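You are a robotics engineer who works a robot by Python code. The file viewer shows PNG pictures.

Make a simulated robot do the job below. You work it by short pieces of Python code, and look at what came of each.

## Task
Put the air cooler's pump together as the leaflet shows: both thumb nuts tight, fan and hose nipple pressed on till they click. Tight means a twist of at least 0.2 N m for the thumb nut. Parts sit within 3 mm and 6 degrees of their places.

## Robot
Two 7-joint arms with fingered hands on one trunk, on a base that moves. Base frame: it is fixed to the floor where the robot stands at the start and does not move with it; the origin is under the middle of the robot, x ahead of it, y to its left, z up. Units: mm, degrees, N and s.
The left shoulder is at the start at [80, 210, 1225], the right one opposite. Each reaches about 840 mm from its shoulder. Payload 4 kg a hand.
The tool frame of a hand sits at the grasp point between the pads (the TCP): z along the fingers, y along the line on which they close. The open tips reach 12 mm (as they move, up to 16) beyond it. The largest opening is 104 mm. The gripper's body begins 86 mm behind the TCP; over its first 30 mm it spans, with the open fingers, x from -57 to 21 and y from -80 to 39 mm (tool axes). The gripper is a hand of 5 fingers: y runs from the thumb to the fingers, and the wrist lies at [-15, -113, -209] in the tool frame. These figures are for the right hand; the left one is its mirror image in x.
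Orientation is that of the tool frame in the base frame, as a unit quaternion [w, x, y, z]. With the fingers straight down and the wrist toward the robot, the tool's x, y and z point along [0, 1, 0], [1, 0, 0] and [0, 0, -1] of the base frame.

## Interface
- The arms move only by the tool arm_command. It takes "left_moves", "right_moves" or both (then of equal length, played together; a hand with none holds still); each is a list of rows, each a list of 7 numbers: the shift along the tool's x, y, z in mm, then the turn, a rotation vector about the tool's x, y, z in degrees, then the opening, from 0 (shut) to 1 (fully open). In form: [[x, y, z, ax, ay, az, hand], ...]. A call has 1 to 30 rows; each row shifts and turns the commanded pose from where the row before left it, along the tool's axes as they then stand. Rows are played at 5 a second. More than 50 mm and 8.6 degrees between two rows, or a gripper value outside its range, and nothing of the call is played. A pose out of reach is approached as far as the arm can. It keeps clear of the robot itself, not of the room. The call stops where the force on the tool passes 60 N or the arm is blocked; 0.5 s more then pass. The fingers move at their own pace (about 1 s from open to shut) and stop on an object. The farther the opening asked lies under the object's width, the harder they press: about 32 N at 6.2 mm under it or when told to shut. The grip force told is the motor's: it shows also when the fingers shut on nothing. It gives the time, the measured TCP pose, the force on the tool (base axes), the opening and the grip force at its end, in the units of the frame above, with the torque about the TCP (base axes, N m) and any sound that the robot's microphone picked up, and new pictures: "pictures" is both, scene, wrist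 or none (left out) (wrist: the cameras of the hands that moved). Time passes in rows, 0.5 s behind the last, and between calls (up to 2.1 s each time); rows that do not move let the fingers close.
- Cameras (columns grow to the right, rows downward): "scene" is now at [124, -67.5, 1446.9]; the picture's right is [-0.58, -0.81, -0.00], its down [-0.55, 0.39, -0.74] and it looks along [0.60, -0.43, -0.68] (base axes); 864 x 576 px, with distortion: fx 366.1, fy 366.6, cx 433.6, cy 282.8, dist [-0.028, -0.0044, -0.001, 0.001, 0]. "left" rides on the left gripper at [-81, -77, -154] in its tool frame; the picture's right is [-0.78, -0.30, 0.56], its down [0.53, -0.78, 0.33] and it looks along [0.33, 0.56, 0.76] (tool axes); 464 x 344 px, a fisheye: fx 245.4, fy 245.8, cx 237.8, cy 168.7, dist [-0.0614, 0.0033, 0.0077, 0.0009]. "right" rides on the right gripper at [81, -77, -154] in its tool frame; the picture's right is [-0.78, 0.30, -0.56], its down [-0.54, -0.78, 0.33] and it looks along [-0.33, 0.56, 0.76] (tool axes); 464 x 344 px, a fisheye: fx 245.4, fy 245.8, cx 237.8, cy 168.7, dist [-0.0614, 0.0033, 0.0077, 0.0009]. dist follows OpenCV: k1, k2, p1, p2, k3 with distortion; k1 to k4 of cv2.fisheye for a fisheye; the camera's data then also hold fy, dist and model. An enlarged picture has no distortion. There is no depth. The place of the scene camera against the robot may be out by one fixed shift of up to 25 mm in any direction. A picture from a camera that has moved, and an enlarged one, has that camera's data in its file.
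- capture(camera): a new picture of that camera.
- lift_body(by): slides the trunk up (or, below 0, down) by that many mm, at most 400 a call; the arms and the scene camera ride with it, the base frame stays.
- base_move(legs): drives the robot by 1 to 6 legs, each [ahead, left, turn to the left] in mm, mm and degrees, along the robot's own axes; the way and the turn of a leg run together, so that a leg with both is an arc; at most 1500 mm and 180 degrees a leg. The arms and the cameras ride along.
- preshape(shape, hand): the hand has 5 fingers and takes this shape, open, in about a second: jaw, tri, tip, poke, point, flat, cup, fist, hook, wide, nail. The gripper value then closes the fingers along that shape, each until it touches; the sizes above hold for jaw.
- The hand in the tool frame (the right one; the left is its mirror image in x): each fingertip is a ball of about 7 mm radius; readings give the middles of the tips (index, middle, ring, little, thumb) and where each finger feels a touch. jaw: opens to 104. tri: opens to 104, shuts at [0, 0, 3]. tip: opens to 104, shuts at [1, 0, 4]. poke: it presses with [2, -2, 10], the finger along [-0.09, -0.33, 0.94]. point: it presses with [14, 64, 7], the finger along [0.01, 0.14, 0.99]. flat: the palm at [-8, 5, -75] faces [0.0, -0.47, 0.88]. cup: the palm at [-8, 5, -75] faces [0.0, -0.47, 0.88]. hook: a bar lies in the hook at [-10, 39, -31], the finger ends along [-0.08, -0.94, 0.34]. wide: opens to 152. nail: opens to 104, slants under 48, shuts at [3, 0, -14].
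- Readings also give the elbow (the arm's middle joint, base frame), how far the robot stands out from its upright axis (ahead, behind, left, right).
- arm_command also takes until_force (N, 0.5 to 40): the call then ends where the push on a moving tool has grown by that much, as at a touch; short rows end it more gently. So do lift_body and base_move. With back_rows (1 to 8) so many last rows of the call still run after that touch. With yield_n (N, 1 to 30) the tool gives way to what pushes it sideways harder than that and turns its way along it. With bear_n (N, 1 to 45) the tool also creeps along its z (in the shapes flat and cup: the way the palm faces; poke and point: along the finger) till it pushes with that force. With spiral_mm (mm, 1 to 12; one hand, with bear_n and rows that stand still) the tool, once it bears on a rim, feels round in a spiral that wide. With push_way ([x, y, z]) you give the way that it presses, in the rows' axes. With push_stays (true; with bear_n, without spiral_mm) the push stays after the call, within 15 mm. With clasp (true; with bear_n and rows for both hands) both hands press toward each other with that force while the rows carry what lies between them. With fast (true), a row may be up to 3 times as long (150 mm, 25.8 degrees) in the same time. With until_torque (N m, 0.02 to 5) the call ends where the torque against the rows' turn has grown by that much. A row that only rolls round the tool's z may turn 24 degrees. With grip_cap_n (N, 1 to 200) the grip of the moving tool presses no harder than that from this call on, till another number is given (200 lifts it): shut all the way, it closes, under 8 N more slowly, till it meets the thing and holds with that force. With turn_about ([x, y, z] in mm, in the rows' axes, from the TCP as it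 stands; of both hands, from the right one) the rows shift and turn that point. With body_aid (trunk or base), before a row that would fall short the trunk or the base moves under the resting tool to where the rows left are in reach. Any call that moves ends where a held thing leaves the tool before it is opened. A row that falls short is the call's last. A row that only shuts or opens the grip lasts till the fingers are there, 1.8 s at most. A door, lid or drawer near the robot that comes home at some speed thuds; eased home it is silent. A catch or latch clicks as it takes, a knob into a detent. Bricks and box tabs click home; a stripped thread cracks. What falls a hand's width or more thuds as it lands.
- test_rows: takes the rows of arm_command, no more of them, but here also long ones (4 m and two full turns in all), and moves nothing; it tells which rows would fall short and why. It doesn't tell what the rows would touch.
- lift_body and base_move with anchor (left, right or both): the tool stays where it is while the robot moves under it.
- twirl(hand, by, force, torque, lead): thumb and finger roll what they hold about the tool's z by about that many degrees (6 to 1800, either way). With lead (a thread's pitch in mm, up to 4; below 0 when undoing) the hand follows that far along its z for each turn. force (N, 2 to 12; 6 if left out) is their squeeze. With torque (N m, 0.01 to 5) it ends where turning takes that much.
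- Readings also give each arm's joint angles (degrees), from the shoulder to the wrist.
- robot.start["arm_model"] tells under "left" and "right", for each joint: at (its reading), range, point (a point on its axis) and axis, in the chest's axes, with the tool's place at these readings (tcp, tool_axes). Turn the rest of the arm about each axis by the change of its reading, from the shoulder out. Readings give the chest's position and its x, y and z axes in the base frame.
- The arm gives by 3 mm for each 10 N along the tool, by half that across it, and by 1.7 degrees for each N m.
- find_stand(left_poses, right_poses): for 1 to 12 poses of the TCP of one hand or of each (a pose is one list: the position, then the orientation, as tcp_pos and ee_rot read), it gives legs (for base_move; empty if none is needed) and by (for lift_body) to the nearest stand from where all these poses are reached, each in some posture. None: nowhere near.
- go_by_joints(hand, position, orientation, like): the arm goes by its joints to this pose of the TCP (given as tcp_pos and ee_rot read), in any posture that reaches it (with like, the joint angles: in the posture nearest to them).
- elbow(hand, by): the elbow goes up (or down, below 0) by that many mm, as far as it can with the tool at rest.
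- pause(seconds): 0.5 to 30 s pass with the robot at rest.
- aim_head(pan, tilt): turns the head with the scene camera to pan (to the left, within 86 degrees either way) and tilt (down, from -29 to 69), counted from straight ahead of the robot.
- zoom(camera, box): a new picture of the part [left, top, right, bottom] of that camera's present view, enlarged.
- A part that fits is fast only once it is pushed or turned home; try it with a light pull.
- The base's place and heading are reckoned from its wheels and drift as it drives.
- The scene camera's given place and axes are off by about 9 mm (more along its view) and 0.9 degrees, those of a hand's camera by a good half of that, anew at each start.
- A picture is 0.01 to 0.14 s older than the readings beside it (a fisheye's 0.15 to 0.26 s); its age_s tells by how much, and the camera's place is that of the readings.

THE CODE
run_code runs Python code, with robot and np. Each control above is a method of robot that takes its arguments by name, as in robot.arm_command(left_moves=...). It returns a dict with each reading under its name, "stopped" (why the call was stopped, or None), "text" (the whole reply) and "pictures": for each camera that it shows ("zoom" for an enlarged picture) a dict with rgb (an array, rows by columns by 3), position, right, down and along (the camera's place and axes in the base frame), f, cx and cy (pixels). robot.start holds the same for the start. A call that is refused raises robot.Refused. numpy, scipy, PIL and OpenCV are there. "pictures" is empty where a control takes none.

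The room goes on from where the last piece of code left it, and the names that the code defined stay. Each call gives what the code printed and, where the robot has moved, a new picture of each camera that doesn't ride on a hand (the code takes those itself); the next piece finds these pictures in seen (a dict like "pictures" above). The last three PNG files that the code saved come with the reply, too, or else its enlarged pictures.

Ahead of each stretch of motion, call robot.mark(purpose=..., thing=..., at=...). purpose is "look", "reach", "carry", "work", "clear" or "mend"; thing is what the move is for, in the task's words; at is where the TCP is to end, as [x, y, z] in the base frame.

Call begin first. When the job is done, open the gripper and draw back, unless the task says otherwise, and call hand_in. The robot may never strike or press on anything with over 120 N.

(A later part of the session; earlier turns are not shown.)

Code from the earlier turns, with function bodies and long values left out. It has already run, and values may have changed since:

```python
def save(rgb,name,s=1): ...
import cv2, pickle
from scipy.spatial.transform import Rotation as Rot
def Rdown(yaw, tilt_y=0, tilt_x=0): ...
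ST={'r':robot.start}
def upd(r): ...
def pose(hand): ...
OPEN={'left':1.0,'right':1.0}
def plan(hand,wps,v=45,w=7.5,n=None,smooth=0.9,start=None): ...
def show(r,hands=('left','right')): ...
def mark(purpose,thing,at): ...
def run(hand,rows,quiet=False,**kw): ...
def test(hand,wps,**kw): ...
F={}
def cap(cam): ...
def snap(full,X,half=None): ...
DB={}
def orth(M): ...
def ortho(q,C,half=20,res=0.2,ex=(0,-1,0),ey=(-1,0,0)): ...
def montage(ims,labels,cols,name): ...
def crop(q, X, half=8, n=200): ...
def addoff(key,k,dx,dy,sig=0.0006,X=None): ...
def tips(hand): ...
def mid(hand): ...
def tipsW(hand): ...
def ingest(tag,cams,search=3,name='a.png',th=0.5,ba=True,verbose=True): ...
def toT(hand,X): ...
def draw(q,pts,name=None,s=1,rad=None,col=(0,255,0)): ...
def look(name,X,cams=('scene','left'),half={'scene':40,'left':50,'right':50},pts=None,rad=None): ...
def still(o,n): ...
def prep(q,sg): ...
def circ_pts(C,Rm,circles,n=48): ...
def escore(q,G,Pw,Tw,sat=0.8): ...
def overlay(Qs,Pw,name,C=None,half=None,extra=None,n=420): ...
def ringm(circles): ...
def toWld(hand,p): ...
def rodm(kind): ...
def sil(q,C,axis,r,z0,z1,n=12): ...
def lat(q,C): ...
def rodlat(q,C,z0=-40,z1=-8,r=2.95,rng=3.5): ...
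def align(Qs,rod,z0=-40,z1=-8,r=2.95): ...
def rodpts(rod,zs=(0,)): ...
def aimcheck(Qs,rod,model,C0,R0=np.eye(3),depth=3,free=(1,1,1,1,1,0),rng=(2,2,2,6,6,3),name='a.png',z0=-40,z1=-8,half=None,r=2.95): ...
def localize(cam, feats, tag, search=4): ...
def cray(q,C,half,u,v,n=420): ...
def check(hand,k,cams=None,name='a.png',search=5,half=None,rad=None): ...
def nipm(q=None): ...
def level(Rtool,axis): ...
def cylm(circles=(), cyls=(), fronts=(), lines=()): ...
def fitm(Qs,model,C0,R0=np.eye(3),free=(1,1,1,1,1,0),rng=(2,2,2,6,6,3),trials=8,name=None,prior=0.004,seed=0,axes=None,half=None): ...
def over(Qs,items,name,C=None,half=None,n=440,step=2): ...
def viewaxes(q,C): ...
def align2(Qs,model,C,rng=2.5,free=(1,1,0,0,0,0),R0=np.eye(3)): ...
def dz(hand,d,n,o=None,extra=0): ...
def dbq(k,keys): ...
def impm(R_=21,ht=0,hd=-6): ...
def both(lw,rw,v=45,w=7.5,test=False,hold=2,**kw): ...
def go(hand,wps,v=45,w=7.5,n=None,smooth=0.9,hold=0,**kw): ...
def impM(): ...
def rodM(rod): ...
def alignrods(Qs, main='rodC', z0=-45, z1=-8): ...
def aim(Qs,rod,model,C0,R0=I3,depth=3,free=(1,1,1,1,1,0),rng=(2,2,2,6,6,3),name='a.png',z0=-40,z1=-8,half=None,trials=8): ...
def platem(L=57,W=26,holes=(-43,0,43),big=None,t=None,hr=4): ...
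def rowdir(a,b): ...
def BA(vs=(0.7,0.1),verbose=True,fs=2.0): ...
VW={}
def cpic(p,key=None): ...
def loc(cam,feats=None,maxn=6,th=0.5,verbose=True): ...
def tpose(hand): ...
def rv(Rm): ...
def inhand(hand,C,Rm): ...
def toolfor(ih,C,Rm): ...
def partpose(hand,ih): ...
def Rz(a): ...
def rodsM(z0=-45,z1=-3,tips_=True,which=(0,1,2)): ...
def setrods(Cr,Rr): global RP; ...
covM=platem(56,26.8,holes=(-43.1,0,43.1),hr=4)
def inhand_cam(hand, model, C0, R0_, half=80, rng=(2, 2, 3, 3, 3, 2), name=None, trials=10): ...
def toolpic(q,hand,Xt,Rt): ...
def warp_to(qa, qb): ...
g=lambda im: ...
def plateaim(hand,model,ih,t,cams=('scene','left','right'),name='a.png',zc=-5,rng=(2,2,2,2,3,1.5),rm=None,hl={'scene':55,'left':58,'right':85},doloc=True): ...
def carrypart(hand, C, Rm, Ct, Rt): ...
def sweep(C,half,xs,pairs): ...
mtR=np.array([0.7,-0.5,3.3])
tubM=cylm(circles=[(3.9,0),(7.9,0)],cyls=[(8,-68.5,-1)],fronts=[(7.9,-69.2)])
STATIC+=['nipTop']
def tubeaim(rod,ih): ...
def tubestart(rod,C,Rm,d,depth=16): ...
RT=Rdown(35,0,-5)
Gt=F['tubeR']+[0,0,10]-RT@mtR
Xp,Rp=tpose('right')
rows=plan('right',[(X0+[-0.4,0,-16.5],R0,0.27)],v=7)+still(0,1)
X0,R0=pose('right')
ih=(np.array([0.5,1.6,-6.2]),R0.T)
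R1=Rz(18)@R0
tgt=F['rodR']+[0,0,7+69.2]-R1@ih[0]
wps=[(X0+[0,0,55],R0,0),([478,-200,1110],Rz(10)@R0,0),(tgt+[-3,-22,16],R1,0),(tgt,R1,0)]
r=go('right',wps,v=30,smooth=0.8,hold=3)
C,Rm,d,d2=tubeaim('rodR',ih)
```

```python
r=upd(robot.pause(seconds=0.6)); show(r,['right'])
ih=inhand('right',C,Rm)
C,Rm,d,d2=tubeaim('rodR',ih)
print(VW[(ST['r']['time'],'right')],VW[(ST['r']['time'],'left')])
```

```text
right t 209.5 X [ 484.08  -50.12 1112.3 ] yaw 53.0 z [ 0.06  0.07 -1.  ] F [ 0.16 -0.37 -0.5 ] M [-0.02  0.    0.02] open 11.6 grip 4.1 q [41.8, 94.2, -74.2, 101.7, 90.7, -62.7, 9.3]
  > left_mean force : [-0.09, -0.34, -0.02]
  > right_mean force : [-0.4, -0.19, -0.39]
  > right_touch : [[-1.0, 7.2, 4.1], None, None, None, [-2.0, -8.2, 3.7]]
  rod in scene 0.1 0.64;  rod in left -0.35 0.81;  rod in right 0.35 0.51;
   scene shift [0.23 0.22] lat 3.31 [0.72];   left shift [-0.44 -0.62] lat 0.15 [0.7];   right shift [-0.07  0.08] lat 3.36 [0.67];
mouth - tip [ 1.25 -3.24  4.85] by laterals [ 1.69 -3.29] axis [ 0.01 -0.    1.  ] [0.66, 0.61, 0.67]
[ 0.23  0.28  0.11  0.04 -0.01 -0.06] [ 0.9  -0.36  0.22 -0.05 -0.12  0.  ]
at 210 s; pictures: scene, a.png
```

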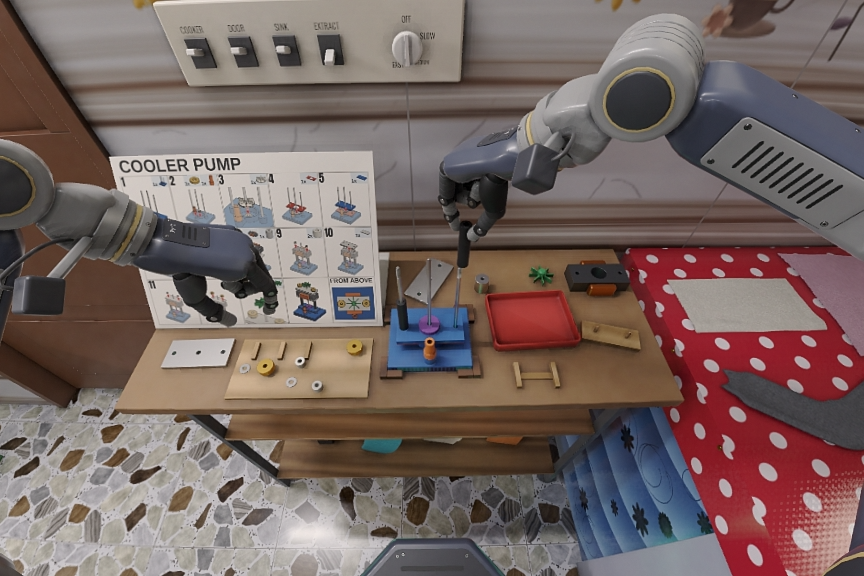

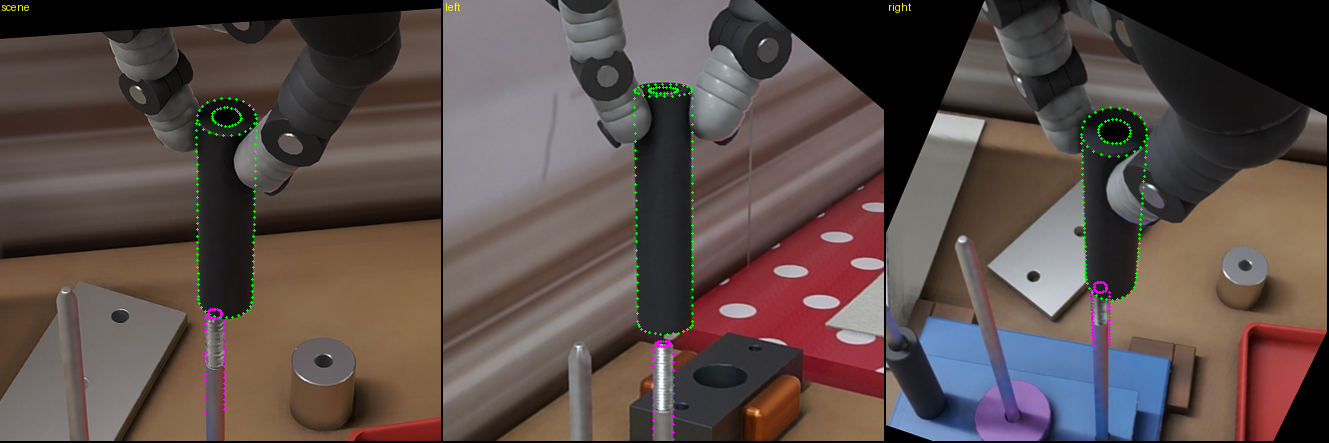

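```python
Q=tubestart('rodR',C,Rm,np.array([1.6,-3.3]))
```

```text
right t 211.3 X [ 482.87  -44.99 1097.7 ] yaw 53.0 z [ 0.07  0.07 -0.99] F [-0.67  0.04  0.6 ] M [ 0.01 -0.01 -0.05] open 11.6 grip 4.8 q [41.5, 92.5, -76.2, 103.2, 87.5, -60.9, 10.7]
  > right_touch : [[-0.6, 7.0, 4.0], None, None, None, [-2.6, -7.4, 2.9]]
  > right joints allow a turn about the tool's z of : [150.0, -150.0]
at 211 s; pictures: scene, a.png
```

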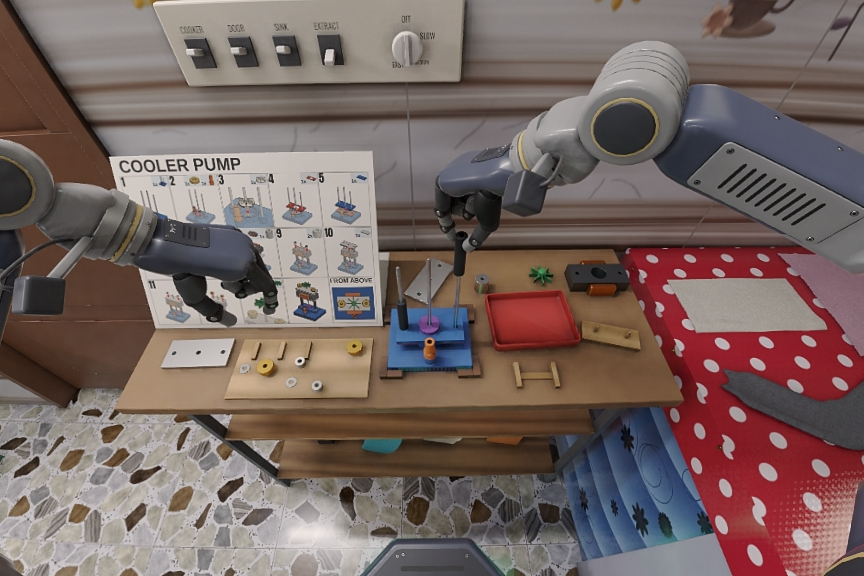

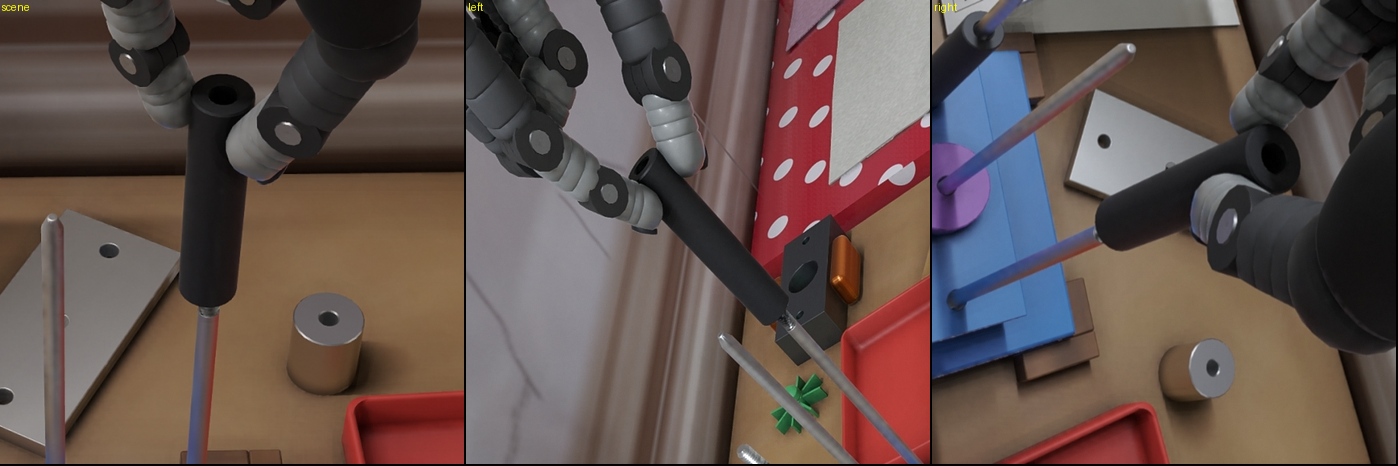

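```python
X0,R0=pose('right')
r=go('right',[(X0+[0,0,-76],R0,0)],v=8,until_force=4)
if not r['stopped']:
    mark('clear','black spacer tube',pose('right')[0]+[0,0,60])
    r=run('right',still(0.27,1))
loc('left',maxn=4)
Q=look(None,[484,-4,935],cams=('scene','left'),half={'scene':55,'left':50})
its=[]
for k in('rodL','rodR'):
    C,Rm,sc=fitm(Q,tubM,np.r_[F[k][:2],965.7],rng=(1.5,1.5,2,1.5,1.5,1),trials=6); print(k,C,Rm[:,2].round(3),sc); its.append((tubM,C,Rm))
over(Q,its,'a.png',step=4)
eb=rowdir('plBf','plBn'); print(F['plBn'],F['plBc'],F['plBf'],np.degrees(np.arctan2(eb[1],eb[0])))
q=cpic(DB[('G','right')]['full'],('G','right')); q2=cpic(snap(cap('scene'),[630,0,860],75))
ims=[]
for qq in(q,q2):
    im=ortho(qq,[620,0,858],110,0.35).copy()
    for t in range(-100,101,20):
        p=int((t+110)/0.35); cv2.putText(im,str(-t),(p-10,12),0,0.35,(255,255,0)); cv2.putText(im,str(620-t),(2,p+4),0,0.35,(255,255,0)); im[14:20,p]=255; im[p,28:34]=255
    ims.append(im)
save(np.hstack(ims),'b.png')
```

```text
right t 215.0 X [ 482.07  -44.89 1019.4 ] yaw 53.0 z [ 0.07  0.07 -0.99] F [-0.65  2.55 -0.6 ] M [0.04 0.01 0.01] open 11.6 grip 4.6 q [42.8, 84.8, -86.4, 104.9, 77.6, -52.8, 11.0]
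  > right_touch : [[-1.0, 7.2, 2.8], None, None, None, [-1.3, -7.4, 2.9]]
  > right joints allow a turn about the tool's z of : [160.0, -170.0]
right t 216.5 X [ 482.27  -45.35 1019.3 ] yaw 53.0 z [ 0.07  0.07 -0.99] F [-0.61 -0.37  0.8 ] M [-0.02 -0.05  0.  ] open 28.4 grip 0.1 q [42.9, 84.7, -86.4, 105.0, 77.6, -52.8, 11.0]
  > left_mean force : [-0.01, 0.02, -0.16]
  > right_mean force : [-0.19, 0.48, 0.21]
  > right joints allow a turn about the tool's z of : [160.0, -170.0]
loc left ['nutL', 'spB', 'wB', 'spA'] [ 0.85 -0.36  0.27 -0.04 -0.12 -0.02] res 0.1
rodL [483.93  38.77 966.7 ] [-0.  0.  1.] [0.69, 0.7]
rodR [484.04 -47.6  967.04] [-0.  0.  1.] [0.71, 0.66]
[586.48  16.37 857.58] [624.19  -4.54 857.63] [662.01 -25.2  857.52] -28.824014107181124
at 217 s; pictures: scene, a.png, b.png
```

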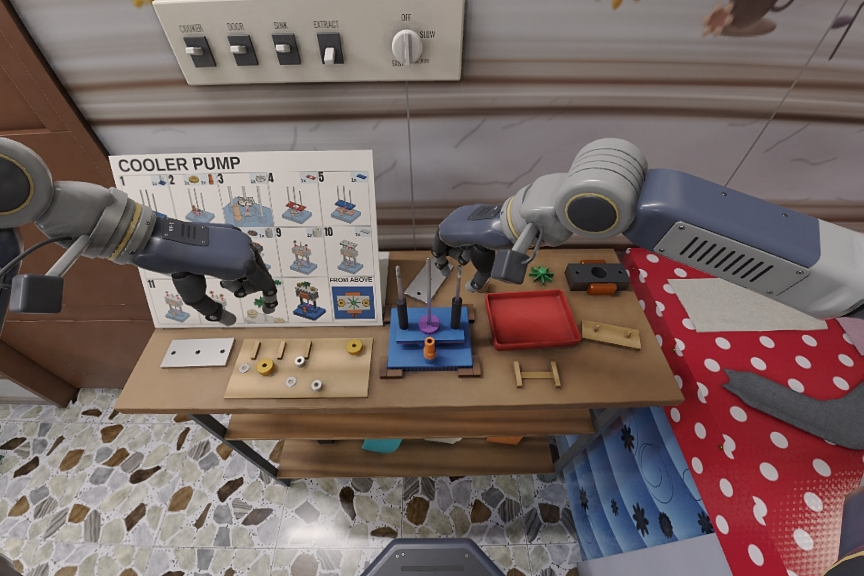

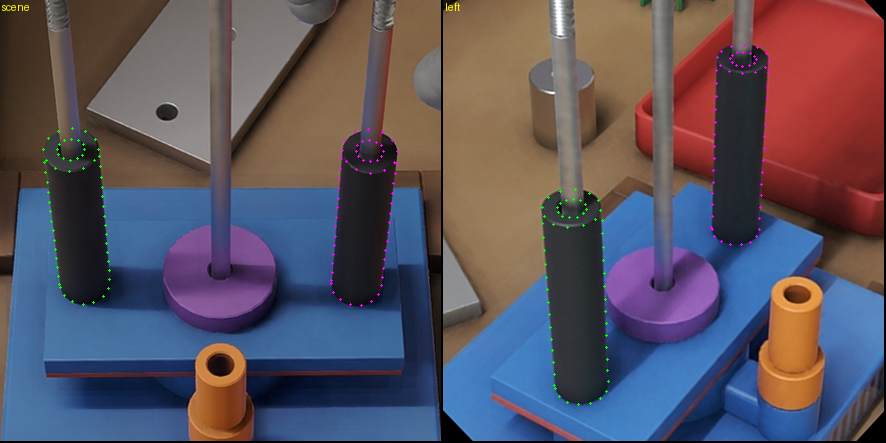

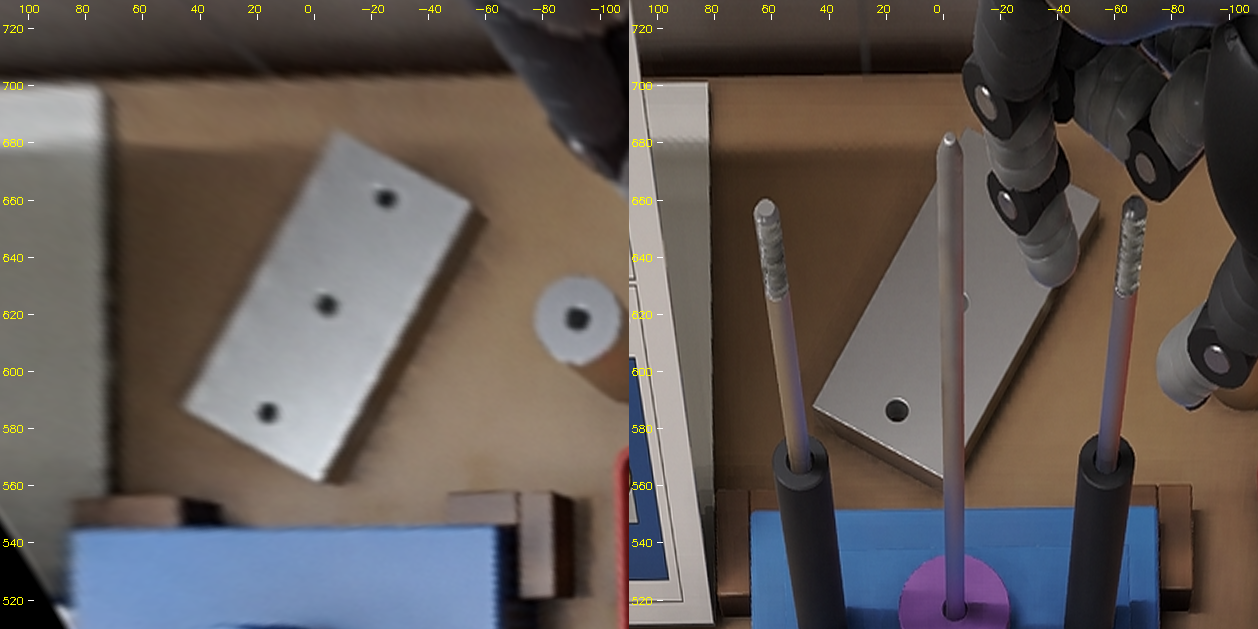

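```python
import inspect
p=cap('scene'); save(p['rgb'],'s.png',2)
print(ST['r']['text'])
```

```text
time: 216.5
left_tcp_pos: [645.5, -187.6, 1051.0]
left_ee_rot: [0.0, 1.0, -0.01, -0.001]
left_contact_force: [0.0, -0.1, 0.1]
left_mean force: [-0.01, 0.02, -0.16]
left_moment: [-0.02, 0.0, -0.02]
left_opening: 30.3
left_gripper_force: 0.0
left_shape: tip
left_fingertips: [[-0.5, 23.5, 3.8], [8.9, -2.9, -47.2], [25.6, -6.4, -54.3], [35.6, -8.3, -62.2], [0.2, -23.0, 2.2]]
left_joint angles: [65.1, 61.2, -55.2, 108.6, 91.6, -98.7, -31.8]
left_elbow: [526.6, 112.8, 1068.0]
right_tcp_pos: [618.1, -458.8, 1019.3]
right_ee_rot: [0.029, 0.5, 0.865, 0.038]
right_contact_force: [-0.7, -0.1, 0.8]
right_mean force: [-0.19, 0.48, 0.21]
right_moment: [-0.04, -0.04, 0.0]
right_opening: 28.4
right_gripper_force: 0.1
right_shape: tip
right_fingertips: [[0.7, 20.3, 4.3], [-8.1, -5.3, -48.8], [-24.2, -7.3, -55.3], [-35.9, -6.9, -62.8], [-0.1, -21.7, 2.9]]
right_joint angles: [42.9, 84.7, -86.4, 105.0, 77.6, -52.8, 11.0]
right_elbow: [286.6, -740.4, 1192.7]
right joints allow a turn about the tool's z of: [160.0, -170.0]
trunk travel left (down, up): [-597.0, 243.0]
robot x, y, heading: [192.0, -234.1, -22.9]
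stands out: [540.0, 270.0, 525.0, 493.0]
chest position: [193.0, -236.6, 1220.5]
chest axes: [[0.9212, -0.389, -0.0025], [0.389, 0.9212, -0.0004], [0.0024, -0.0006, 1.0]]
head pan, tilt: [-0.1, 49.9]
at 217 s; pictures: s.png
```

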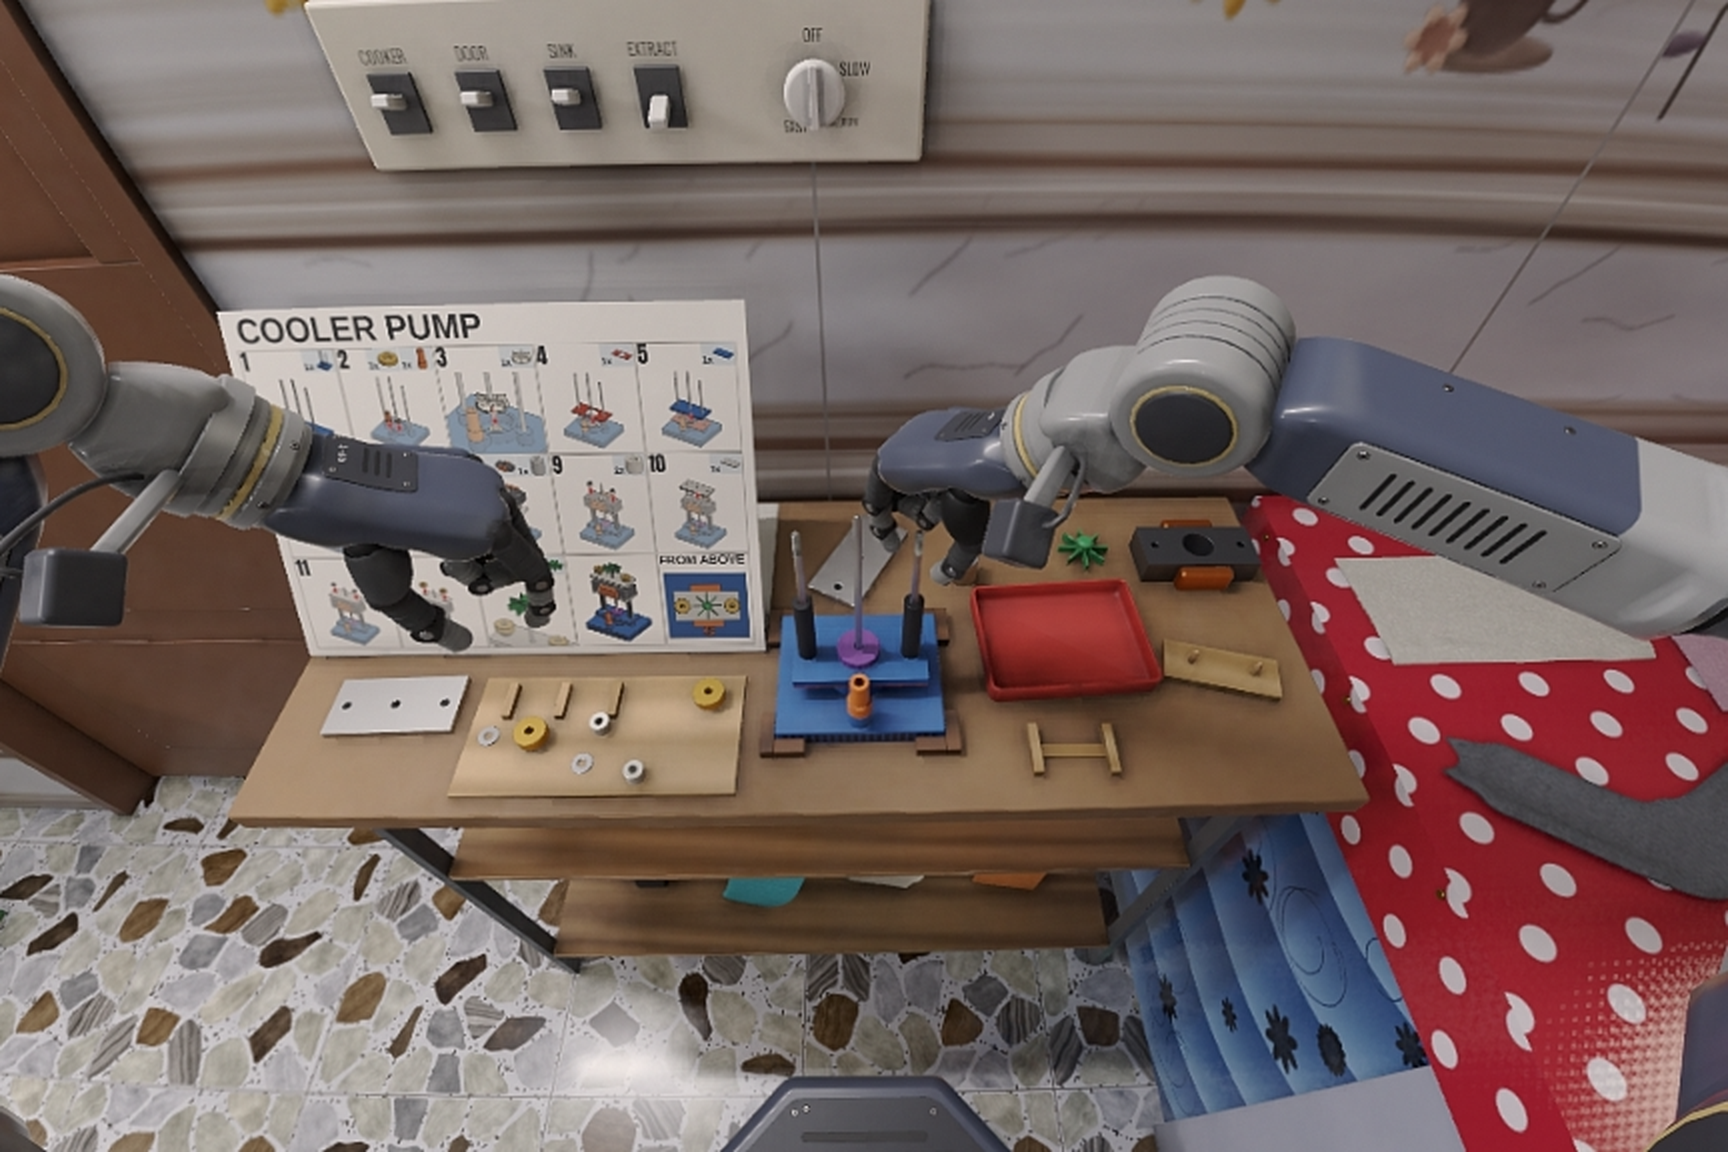

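```python
Xc=toWld('right',[81,-77,-154]); print(Xc, toWld('left',[-81,-77,-154]))
X,R_=pose('right')
Rc=np.array([[-0.78,0.30,-0.56],[-0.54,-0.78,0.33],[-0.33,0.56,0.76]]).T; Rc=orth(Rc)
def camcorners(hand,hw=13,hh=13,d0=0,d1=-26):
    P=np.array([[a*hw,b*hh,c] for a in(-1,1) for b in(-1,1) for c in (d0,d1)])@Rc.T+[81,-77,-154]
    if hand=='left': P=P*[-1,1,1]
    return P
ims=[]
for hd in('right','left'):
    f=cap('scene'); z=snap(f,toWld(hd,[85*(1 if hd=='right' else -1),-84,-163]),40); q=cpic(z)
    ims.append(draw(q,[toWld(hd,p) for p in camcorners(hd)]))
montage(ims,['r','l'],2,'a.png')
f=cap('left'); save(f['rgb'],'b.png',2)
```

```text
[ 361.22  -68.21 1164.32] [ 297.97  256.43 1205.16]
at 217 s; pictures: a.png, b.png
```

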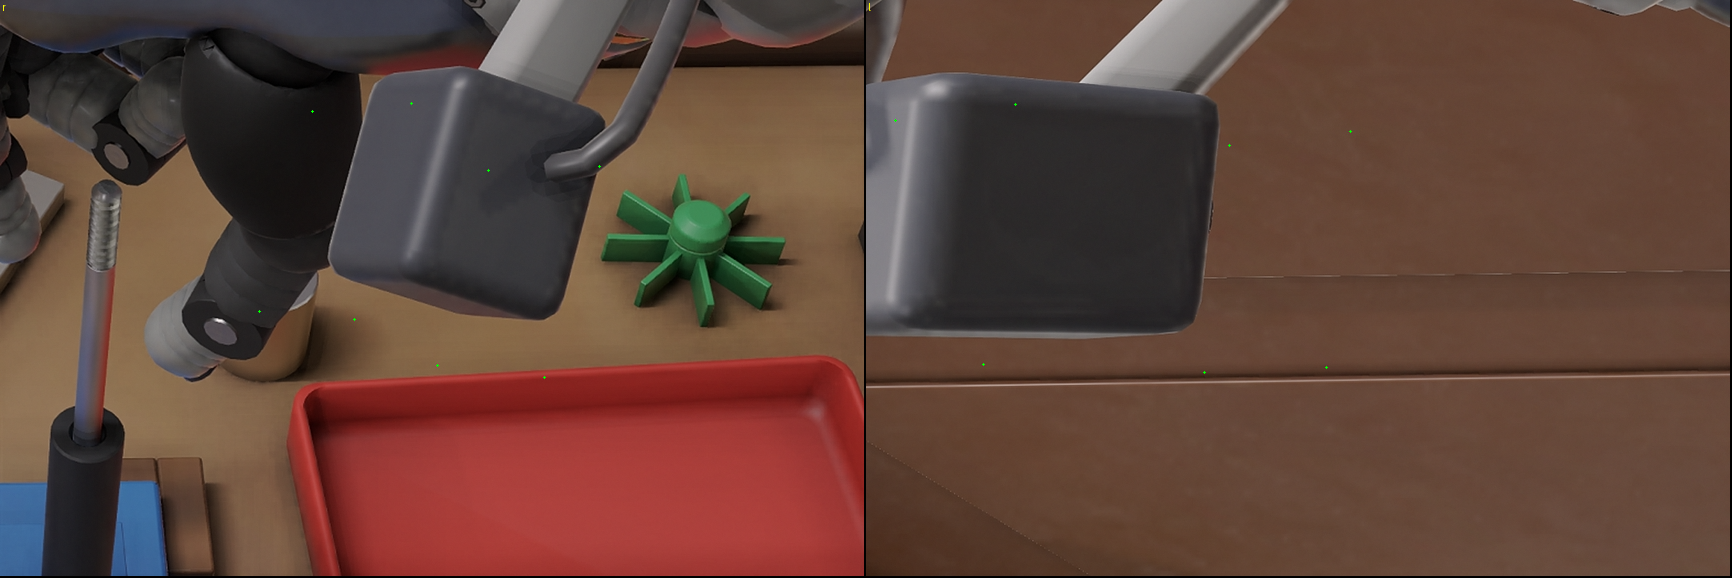

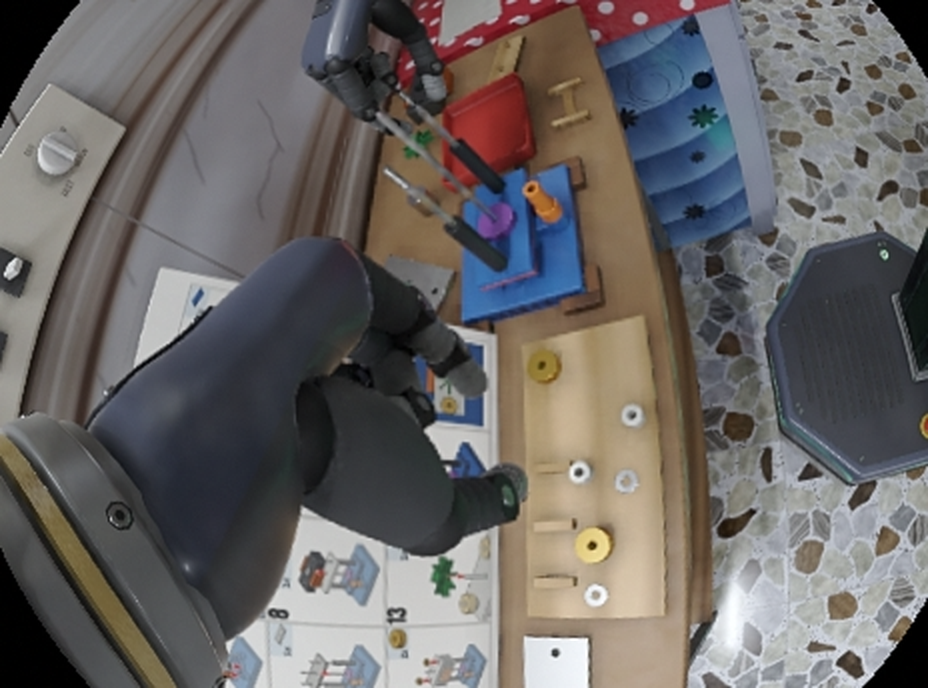

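```python
X,R_=pose('right')
yawB=np.degrees(np.arctan2(*(F['plBf']-F['plBn'])[[1,0]]))+90; print(yawB)
RB=Rdown(yawB,8)
XB=np.r_[F['plBc'][:2],854.1]-RB@[0,0,-5.5]; print(XB)
camc=np.array([87.6,-88.2,-169])
for dzz in(0,30,60): print('cam',XB+[0,0,dzz]+RB@camc, np.linalg.norm((XB+RB@camc-F['rodR'])[:2]))
print('wrist',XB+RB@[-15,-113,-209],'little',XB+RB@[-58,41,-70],XB+RB@[-58,20,-110])
wB=[(X+[0,0,62],R_,0.27),(X+[45,12,72],None,0.35),(XB+[-8,-4,175],RB,0.53),(XB+[0,0,120],RB,0.53),(XB+[0,0,28],RB,0.53)]
test('right',wB+[(XB,RB,0.53)])
rows=plan('right',wB)
Xp,Rp=X.copy(),R_.copy()
for r in rows:
    Xp=Xp+Rp@r[:3]; Rp=Rp@Rot.from_rotvec(np.radians(r[3:6])).as_matrix()
    print(Xp,'thumb',Xp+Rp@[0,-35,3],'cam',Xp+Rp@camc)
```

```text
61.17598589281887
[623.52  -4.17 848.65]
cam [ 525.61  -50.96 1028.2 ] 41.43514073063449
cam [ 525.61  -50.96 1058.2 ] 41.43514073063449
cam [ 525.61  -50.96 1088.2 ] 41.43514073063449
wrist [ 607.54 -124.36 1053.53] little [702.15  -0.64 909.9 ] [696.9  -21.72 949.51]
11 every row is in reach
right fingertips at the last pose, as now bent (base frame): [[781.0, -464.0, 846.0], [770.0, -492.0, 898.0], [779.0, -507.0, 901.0], [786.0, -516.0, 908.0], [747.0, -490.0, 847.0]]
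[ 482.43  -45.31 1040.76] thumb [ 461.65  -72.92 1034.46] cam [ 348.4   -74.11 1199.57]
[ 491.22  -42.96 1076.5 ] thumb [ 470.44  -70.57 1070.2 ] cam [ 357.2   -71.77 1235.31]
[ 524.52  -33.98 1085.09] thumb [ 503.74  -61.59 1078.79] cam [ 390.5   -62.78 1243.9 ]
[ 559.37  -24.19 1066.56] thumb [ 539.76  -52.9  1061.54] cam [ 437.74  -60.16 1233.67]
[ 592.41  -14.75 1040.8 ] thumb [ 574.17  -44.53 1037.03] cam [ 484.61  -57.43 1215.64]
[ 615.64   -7.63 1008.82] thumb [ 598.4   -38.09 1005.85] cam [ 517.73  -54.41 1188.37]
[622.45  -4.71 967.24] thumb [605.21 -35.17 964.27] cam [ 524.54  -51.5  1146.78]
[623.51  -4.18 924.15] thumb [606.27 -34.64 921.18] cam [ 525.59  -50.97 1103.7 ]
[623.52  -4.17 891.77] thumb [606.28 -34.64 888.8 ] cam [ 525.61  -50.96 1071.31]
[623.52  -4.17 876.65] thumb [606.28 -34.64 873.68] cam [ 525.61  -50.96 1056.2 ]
at 217 s; pictures: scene
```

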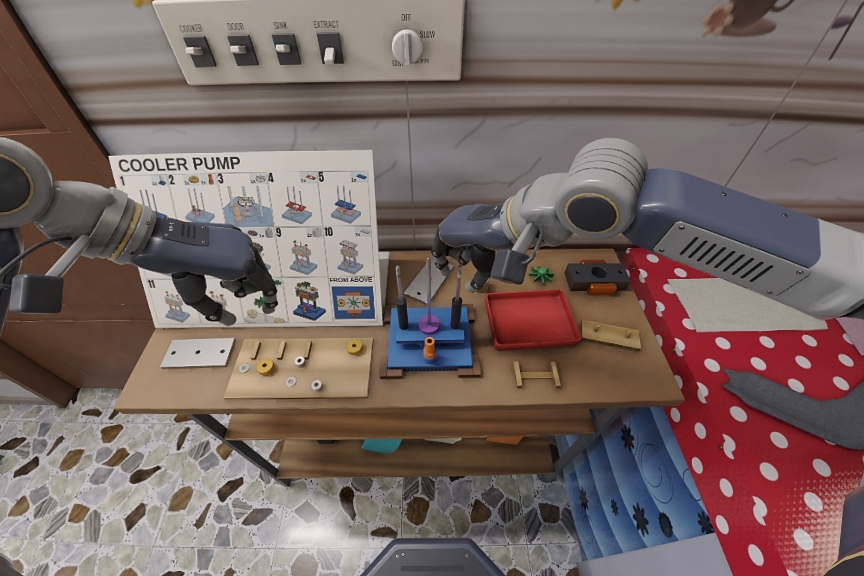

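```python
X,R_=pose('right')
mark('reach','steel plate',XB)
wB=[(X+[0,0,64],R_,0.27),(X+[45,12,74],None,0.5),(XB+[-8,-4,175],RB,0.8),(XB+[0,0,120],RB,1.0),(XB+[0,0,36],RB,1.0)]
go('right',wB,grip_cap_n=200)
r=upd(robot.preshape(shape='nail',hand='right')); OPEN['right']=1.0; show(r,['right']); print(tips('right'))
STATIC=[k for k in STATIC if not k.startswith('plB')]
loc('right')
Q=look(None,F['plBc'],cams=('scene','right'),half={'scene':45,'right':75})
C,Rm,sc=fitm(Q,covM,F['plBc'],Rz(yawB),free=(1,1,1,0,0,1),rng=(3,3,1,1,1,3),name='a.png',half=75)
print(C,rv(Rm),sc)
```

```text
right t 219.2 X [625.83  -5.05 885.3 ] yaw 61.4 z [-0.12  0.06 -0.99] F [ 0.86 -0.5   0.5 ] M [ 0.01  0.   -0.01] open 93.7 grip 0.0 q [10.5, 71.4, -78.8, 40.2, 99.0, -56.9, -40.1]
  > right joints allow a turn about the tool's z of : [120.0, -20.0]
right t 220.4 X [624.35  -4.38 885.6 ] yaw 61.4 z [-0.12  0.06 -0.99] F [ 0.89 -0.06 -0.3 ] M [0.   0.02 0.  ] open 93.7 grip 0.2 q [10.7, 71.5, -78.9, 40.7, 98.9, -56.9, -39.9]
[[ -0.1  58.5   1.8]
 [ -8.   -4.1 -47.6]
 [-24.2  -7.3 -55.3]
 [-37.8  -8.5 -62.7]
 [  0.2 -59.4   0.3]]
loc right ['nutR', 'spA'] [ 0.36  0.49 -0.5  -0.07 -0.05  0.04] res 0.4
[624.29  -4.56 857.42] [ 0.    0.   61.29] [0.64, 0.62]
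at 227 s; pictures: scene, a.png
```

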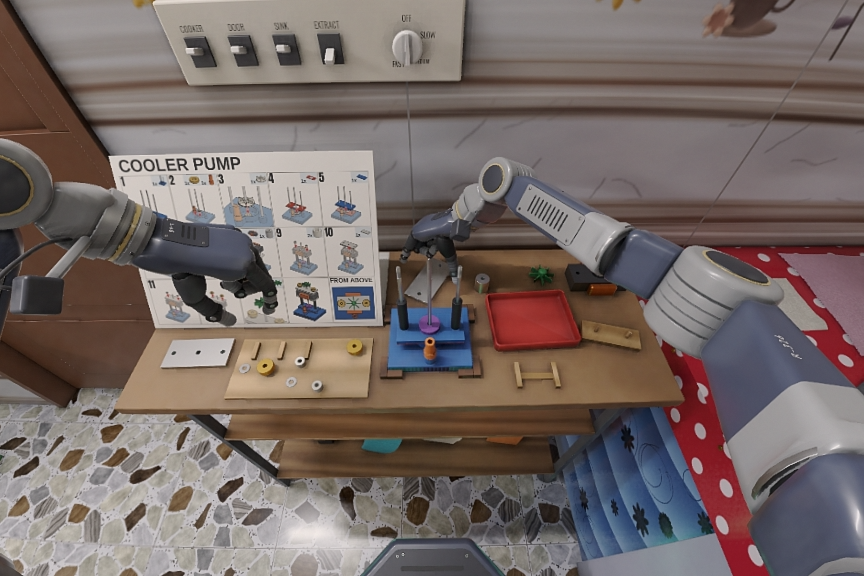

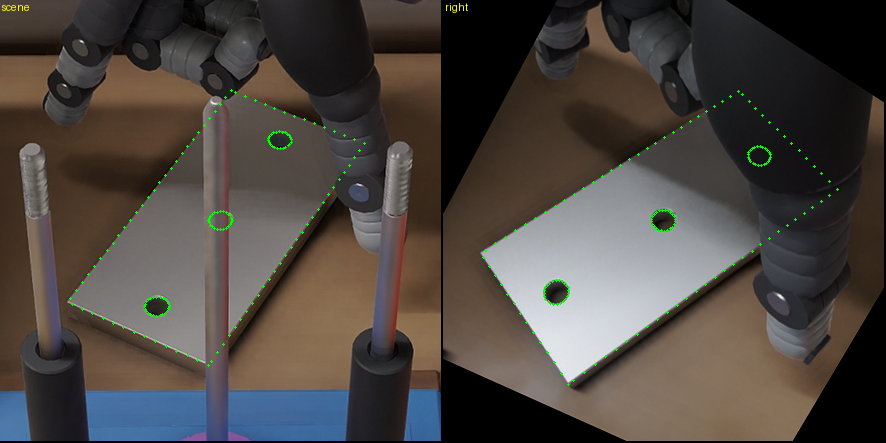

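```python
CB,RBp=C.copy(),Rm.copy()
Xt,Rt=tpose('right'); print(Xt,pose('right')[0])
q=Q['right']
C1,R1,sc=fitm({'right':q},covM,CB,RBp,free=(1,1,0,0,0,1),rng=(2,2,1,1,1,2)); print(C1,rv(R1),sc)
ih,sc,q2=inhand_cam('right',covM,CB,RBp,half=75); X,R_=pose('right'); print(X+R_@ih[0],rv(R_@ih[1]),sc)
# thickness
for t in (5,6,7,8):
    m=cylm(lines=[((-26.8,-56,-t),(-26.8,56,-t)),((-26.8,56,-t),(26.8,56,-t))])
    print(t,[round(float(escore(qq,prep(qq,1.0),*m(CB,RBp,qq))),2) for qq in Q.values()])
tgt=np.r_[CB[:2],854.1]-Rt@[0,-0.4,-5.5]; print('shift',tgt-Xt)
```

```text
[624.84  -4.02 885.14] [624.35  -4.38 885.6 ]
[624.44  -4.55 857.42] [ 0.   0.  61.4] [0.62]
[624.24  -4.61 857.02] [ 0.82 -1.14 61.25] [0.62]
5 [0.42, 0.62]
6 [0.4, 0.64]
7 [0.53, 0.69]
8 [0.59, 0.71]
shift [ -1.03   0.15 -36.49]
at 230 s; pictures: 1172_zoom.png
```

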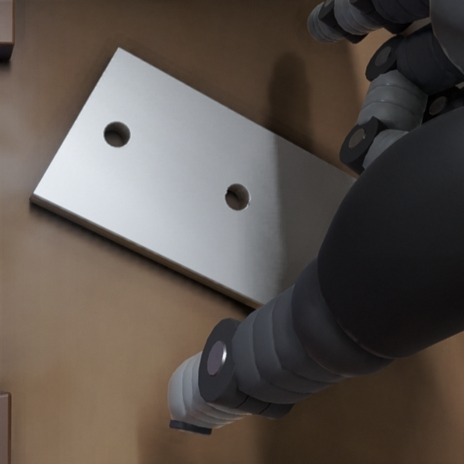

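```python
X,R_=pose('right'); sh=tgt-Xt
go('right',[(X+[sh[0],sh[1],-14],R_,0.53),(X+sh+[0,0,9],R_,0.53)],v=10,hold=3)
print(tips('right'))
loc('right',feats=STATIC+['plBn','plBc'])
Xt,Rt=tpose('right'); print(Xt,'plate in tool',Rt.T@(np.r_[CB[:2],854.1]-Xt))
Q=look('a.png',CB,cams=('scene','right'),half={'scene':40,'right':70},pts=Xt+tips('right')[[0,4]]@Rt.T,rad=7)
```

```text
right t 233.3 X [623.94  -5.2  858.1 ] yaw 61.4 z [-0.12  0.06 -0.99] F [-0.67 -0.72  0.5 ] M [-0.03  0.02  0.02] open 55.3 grip 0.0 q [9.6, 68.7, -78.1, 38.0, 98.4, -55.2, -42.8]
  > left_mean force : [-0.05, 0.25, 0.25]
  > right_mean force : [0.14, -0.06, 0.08]
  > right joints allow a turn about the tool's z of : [120.0, -20.0]
[[ -0.1  33.4  -7.9]
 [ -9.7  -3.3 -46.4]
 [-24.2  -7.3 -55.3]
 [-35.8  -7.9 -62.2]
 [ -0.3 -35.3  -9.3]]
loc right ['plBn', 'plBc', 'nutR'] [ 0.87  1.79 -1.05 -0.03 -0.14 -0.06] res 0.4
[625.25  -3.59 857.25] plate in tool [-0.05 -1.3   3.18]
at 233 s; pictures: scene, a.png
```

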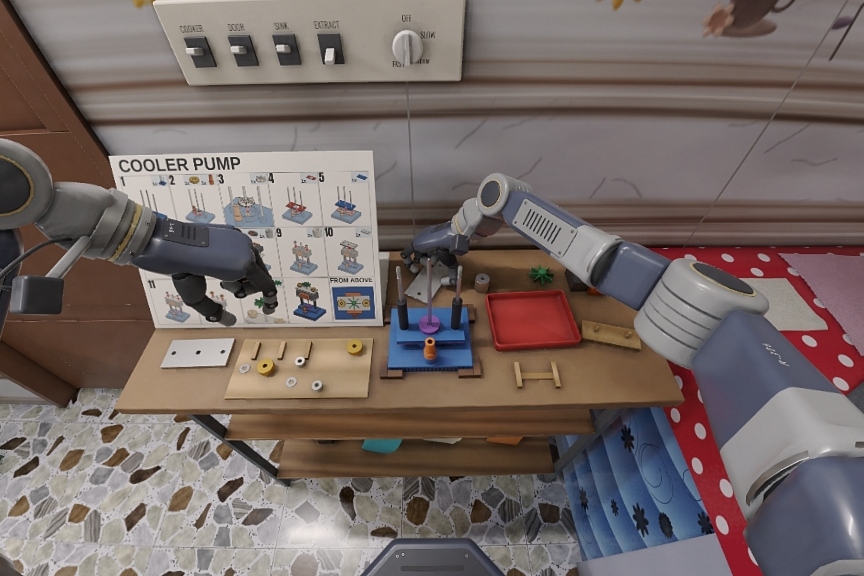

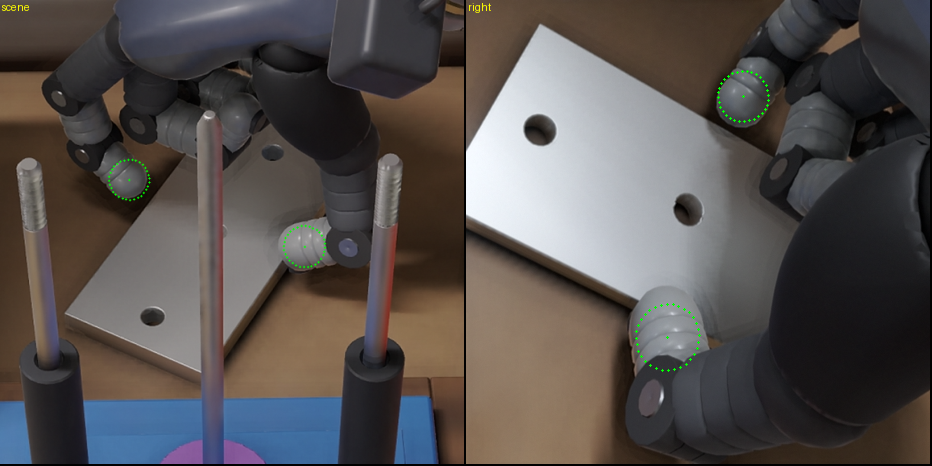

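```python
r=run('right',[[0,-0.7,2.5,0,0,0,0.56],[0,0,2.5,0,0,0,0.56],[0,0,1.5,0,0,0,0.56],[0,0,0,0,0,0,0.56],[0,0,0,0,0,0,0.56]],bear_n=4)
print(tips('right'))
Q=look('a.png',CB,cams=('scene','right'),half={'scene':40,'right':70})
```

```text
right t 234.4 X [621.25  -5.26 852.4 ] yaw 61.5 z [-0.12  0.06 -0.99] F [-0.46 -0.96  5.  ] M [-0.21  0.09 -0.01] open 57.6 grip 0.1 q [9.0, 68.1, -77.9, 37.0, 98.1, -54.9, -43.6]
  > left_mean force : [-0.13, -0.4, 0.34]
  > right_mean force : [-1.05, -1.19, 6.62]
  > right_touch : [None, None, None, None, [-2.9, -35.2, 2.0]]
  > right joints allow a turn about the tool's z of : [120.0, -20.0]
[[  0.4  36.4  -6.5]
 [ -9.7  -3.3 -46.4]
 [-24.2  -7.3 -55.3]
 [-35.8  -7.9 -62.2]
 [ -0.1 -37.6  -7.5]]
at 234 s; pictures: scene, a.png
```

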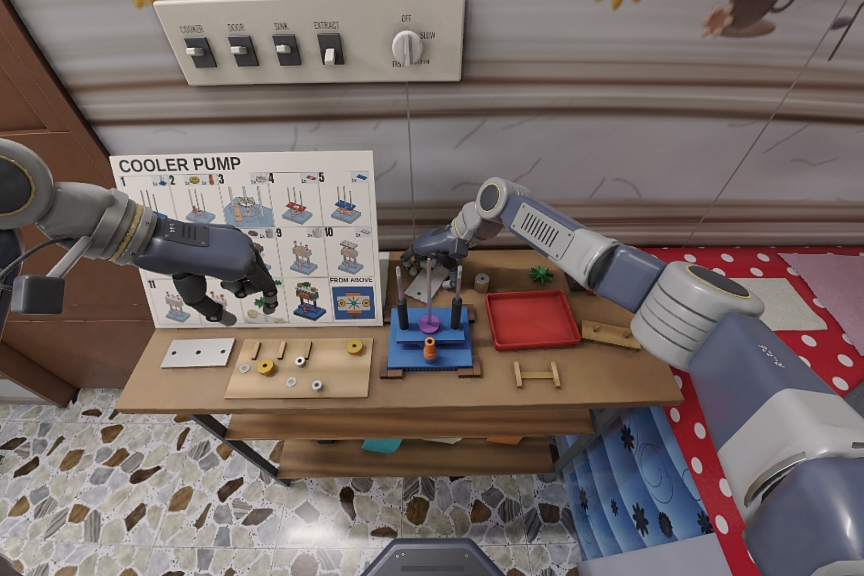

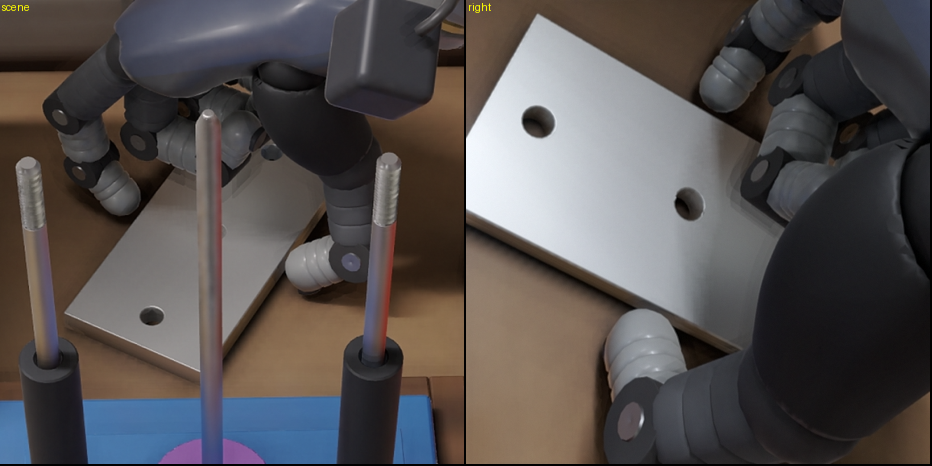

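```python
ih,sc,q2=inhand_cam('right',covM,CB,RBp,half=75,rng=(3,3,2,1,1,1),name='a.png'); print(ih[0],'mid',ih[0]-3.5*ih[1][:,2],sc, rv(pose('right')[1]@ih[1]))
loc('right',feats=STATIC+['plBn','plBc'])
Xt,Rt=tpose('right'); print(Xt,'plate in tool',Rt.T@(np.r_[CB[:2],854.1]-Xt))
```

```text
[-1.73  1.91 -5.68] mid [-2.2   1.94 -2.21] [0.58] [ 0.06 -0.16 60.91]
loc right ['plBn', 'plBc', 'nutR'] [-0.47  0.49 -0.51 -0.05 -0.04 -0.11] res 0.5
[620.97  -5.08 851.92] plate in tool [-2.34  2.03 -2.53]
at 234 s; pictures: a.png
```

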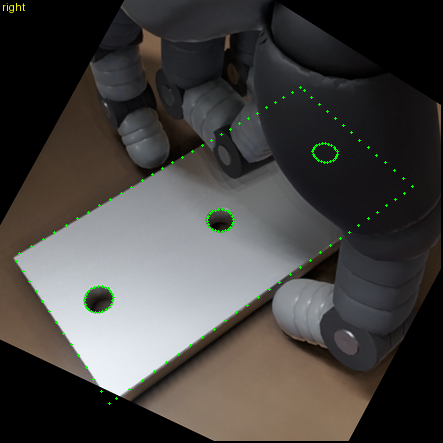

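```python
r=run('right',[[-1.8,2.2,-1.8,0,0,0,0.56]]+still(0.56,1))
r=run('right',[[0,0,1.0,0,0,0,0.56]]+still(0.56,1),bear_n=5)
ih,sc,q2=inhand_cam('right',covM,CB,RBp,half=75,rng=(3,3,2,1,1,1),name='a.png'); print(ih[0],'mid',ih[0]-3.5*ih[1][:,2],sc, rv(pose('right')[1]@ih[1]))
```

```text
right t 234.9 X [623.87  -2.73 852.8 ] yaw 61.6 z [-0.12  0.06 -0.99] F [-1.43  0.04  3.9 ] M [-0.15  0.03 -0.03] open 58.1 grip 0.0 q [8.4, 68.3, -77.5, 35.9, 98.4, -55.2, -44.0]
  > right_touch : [None, None, None, None, [-2.0, -36.7, 2.6]]
  > right joints allow a turn about the tool's z of : [120.0, -20.0]
right t 235.8 X [623.93  -2.6  852.7 ] yaw 61.4 z [-0.12  0.06 -0.99] F [-1.89 -0.91  5.6 ] M [-0.15  0.1  -0.04] open 58.1 grip 0.0 q [8.3, 68.3, -77.4, 35.8, 98.4, -55.2, -44.1]
  > right_touch : [None, None, None, None, [-2.5, -35.6, 1.6]]
  > right joints allow a turn about the tool's z of : [120.0, -20.0]
[-1.56 -3.62 -6.61] mid [-2.05 -3.58 -3.14] [0.57] [ 0.03 -0.32 61.1 ]
at 236 s; pictures: scene, a.png
```

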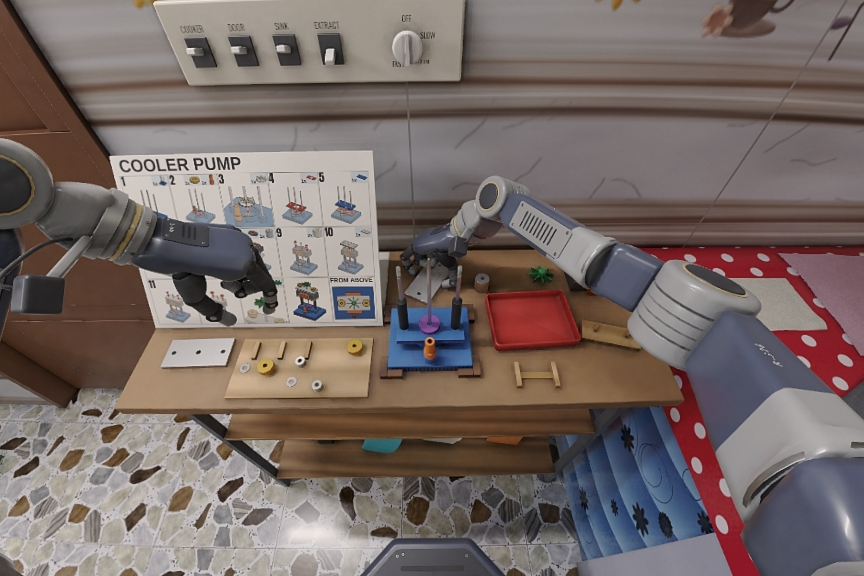

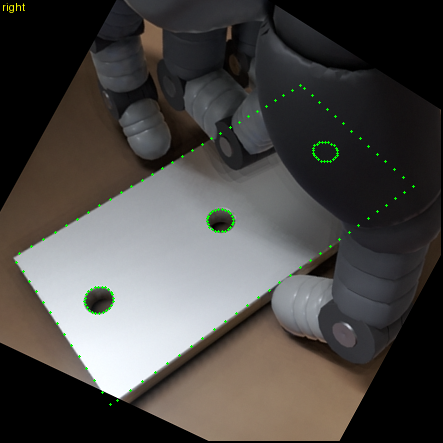

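```python
X,R_=pose('right'); print('pred cam',X+R_@[81,-77,-154],'raw',q2['raw']['position'])
f=cap('right'); print(f['position'], {k:v for k,v in f.items() if k not in('rgb',)})
ih,sc,q2=inhand_cam('right',covM,CB,RBp,half=75,rng=(3,3,2,1,1,1),name='a.png'); print(ih[0],'mid',ih[0]-3.5*ih[1][:,2],sc, rv(pose('right')[1]@ih[1]))
print(q2['raw']['position'])
```

```text
pred cam [ 535.93  -41.06 1016.97] raw [ 536.19  -43.65 1018.4 ]
[ 536.19  -43.65 1018.4 ] {'position': array([ 536.19,  -43.65, 1018.4 ]), 'right': array([ 0.89, -0.14,  0.44]), 'down': array([ 0.05, -0.92, -0.4 ]), 'along': array([ 0.46,  0.37, -0.8 ]), 'f': 245.4, 'cx': 237.8, 'cy': 168.7, 'fy': 245.8, 'dist': array([-0.06,  0.  ,  0.01,  0.  ]), 'model': 'fisheye', 'age_s': 0.222, 'cam': 'right'}
[-1.56 -3.63 -6.69] mid [-2.06 -3.59 -3.23] [0.57] [-0.05 -0.26 61.13]
[ 536.19  -43.65 1018.4 ]
at 236 s; pictures: a.png
```

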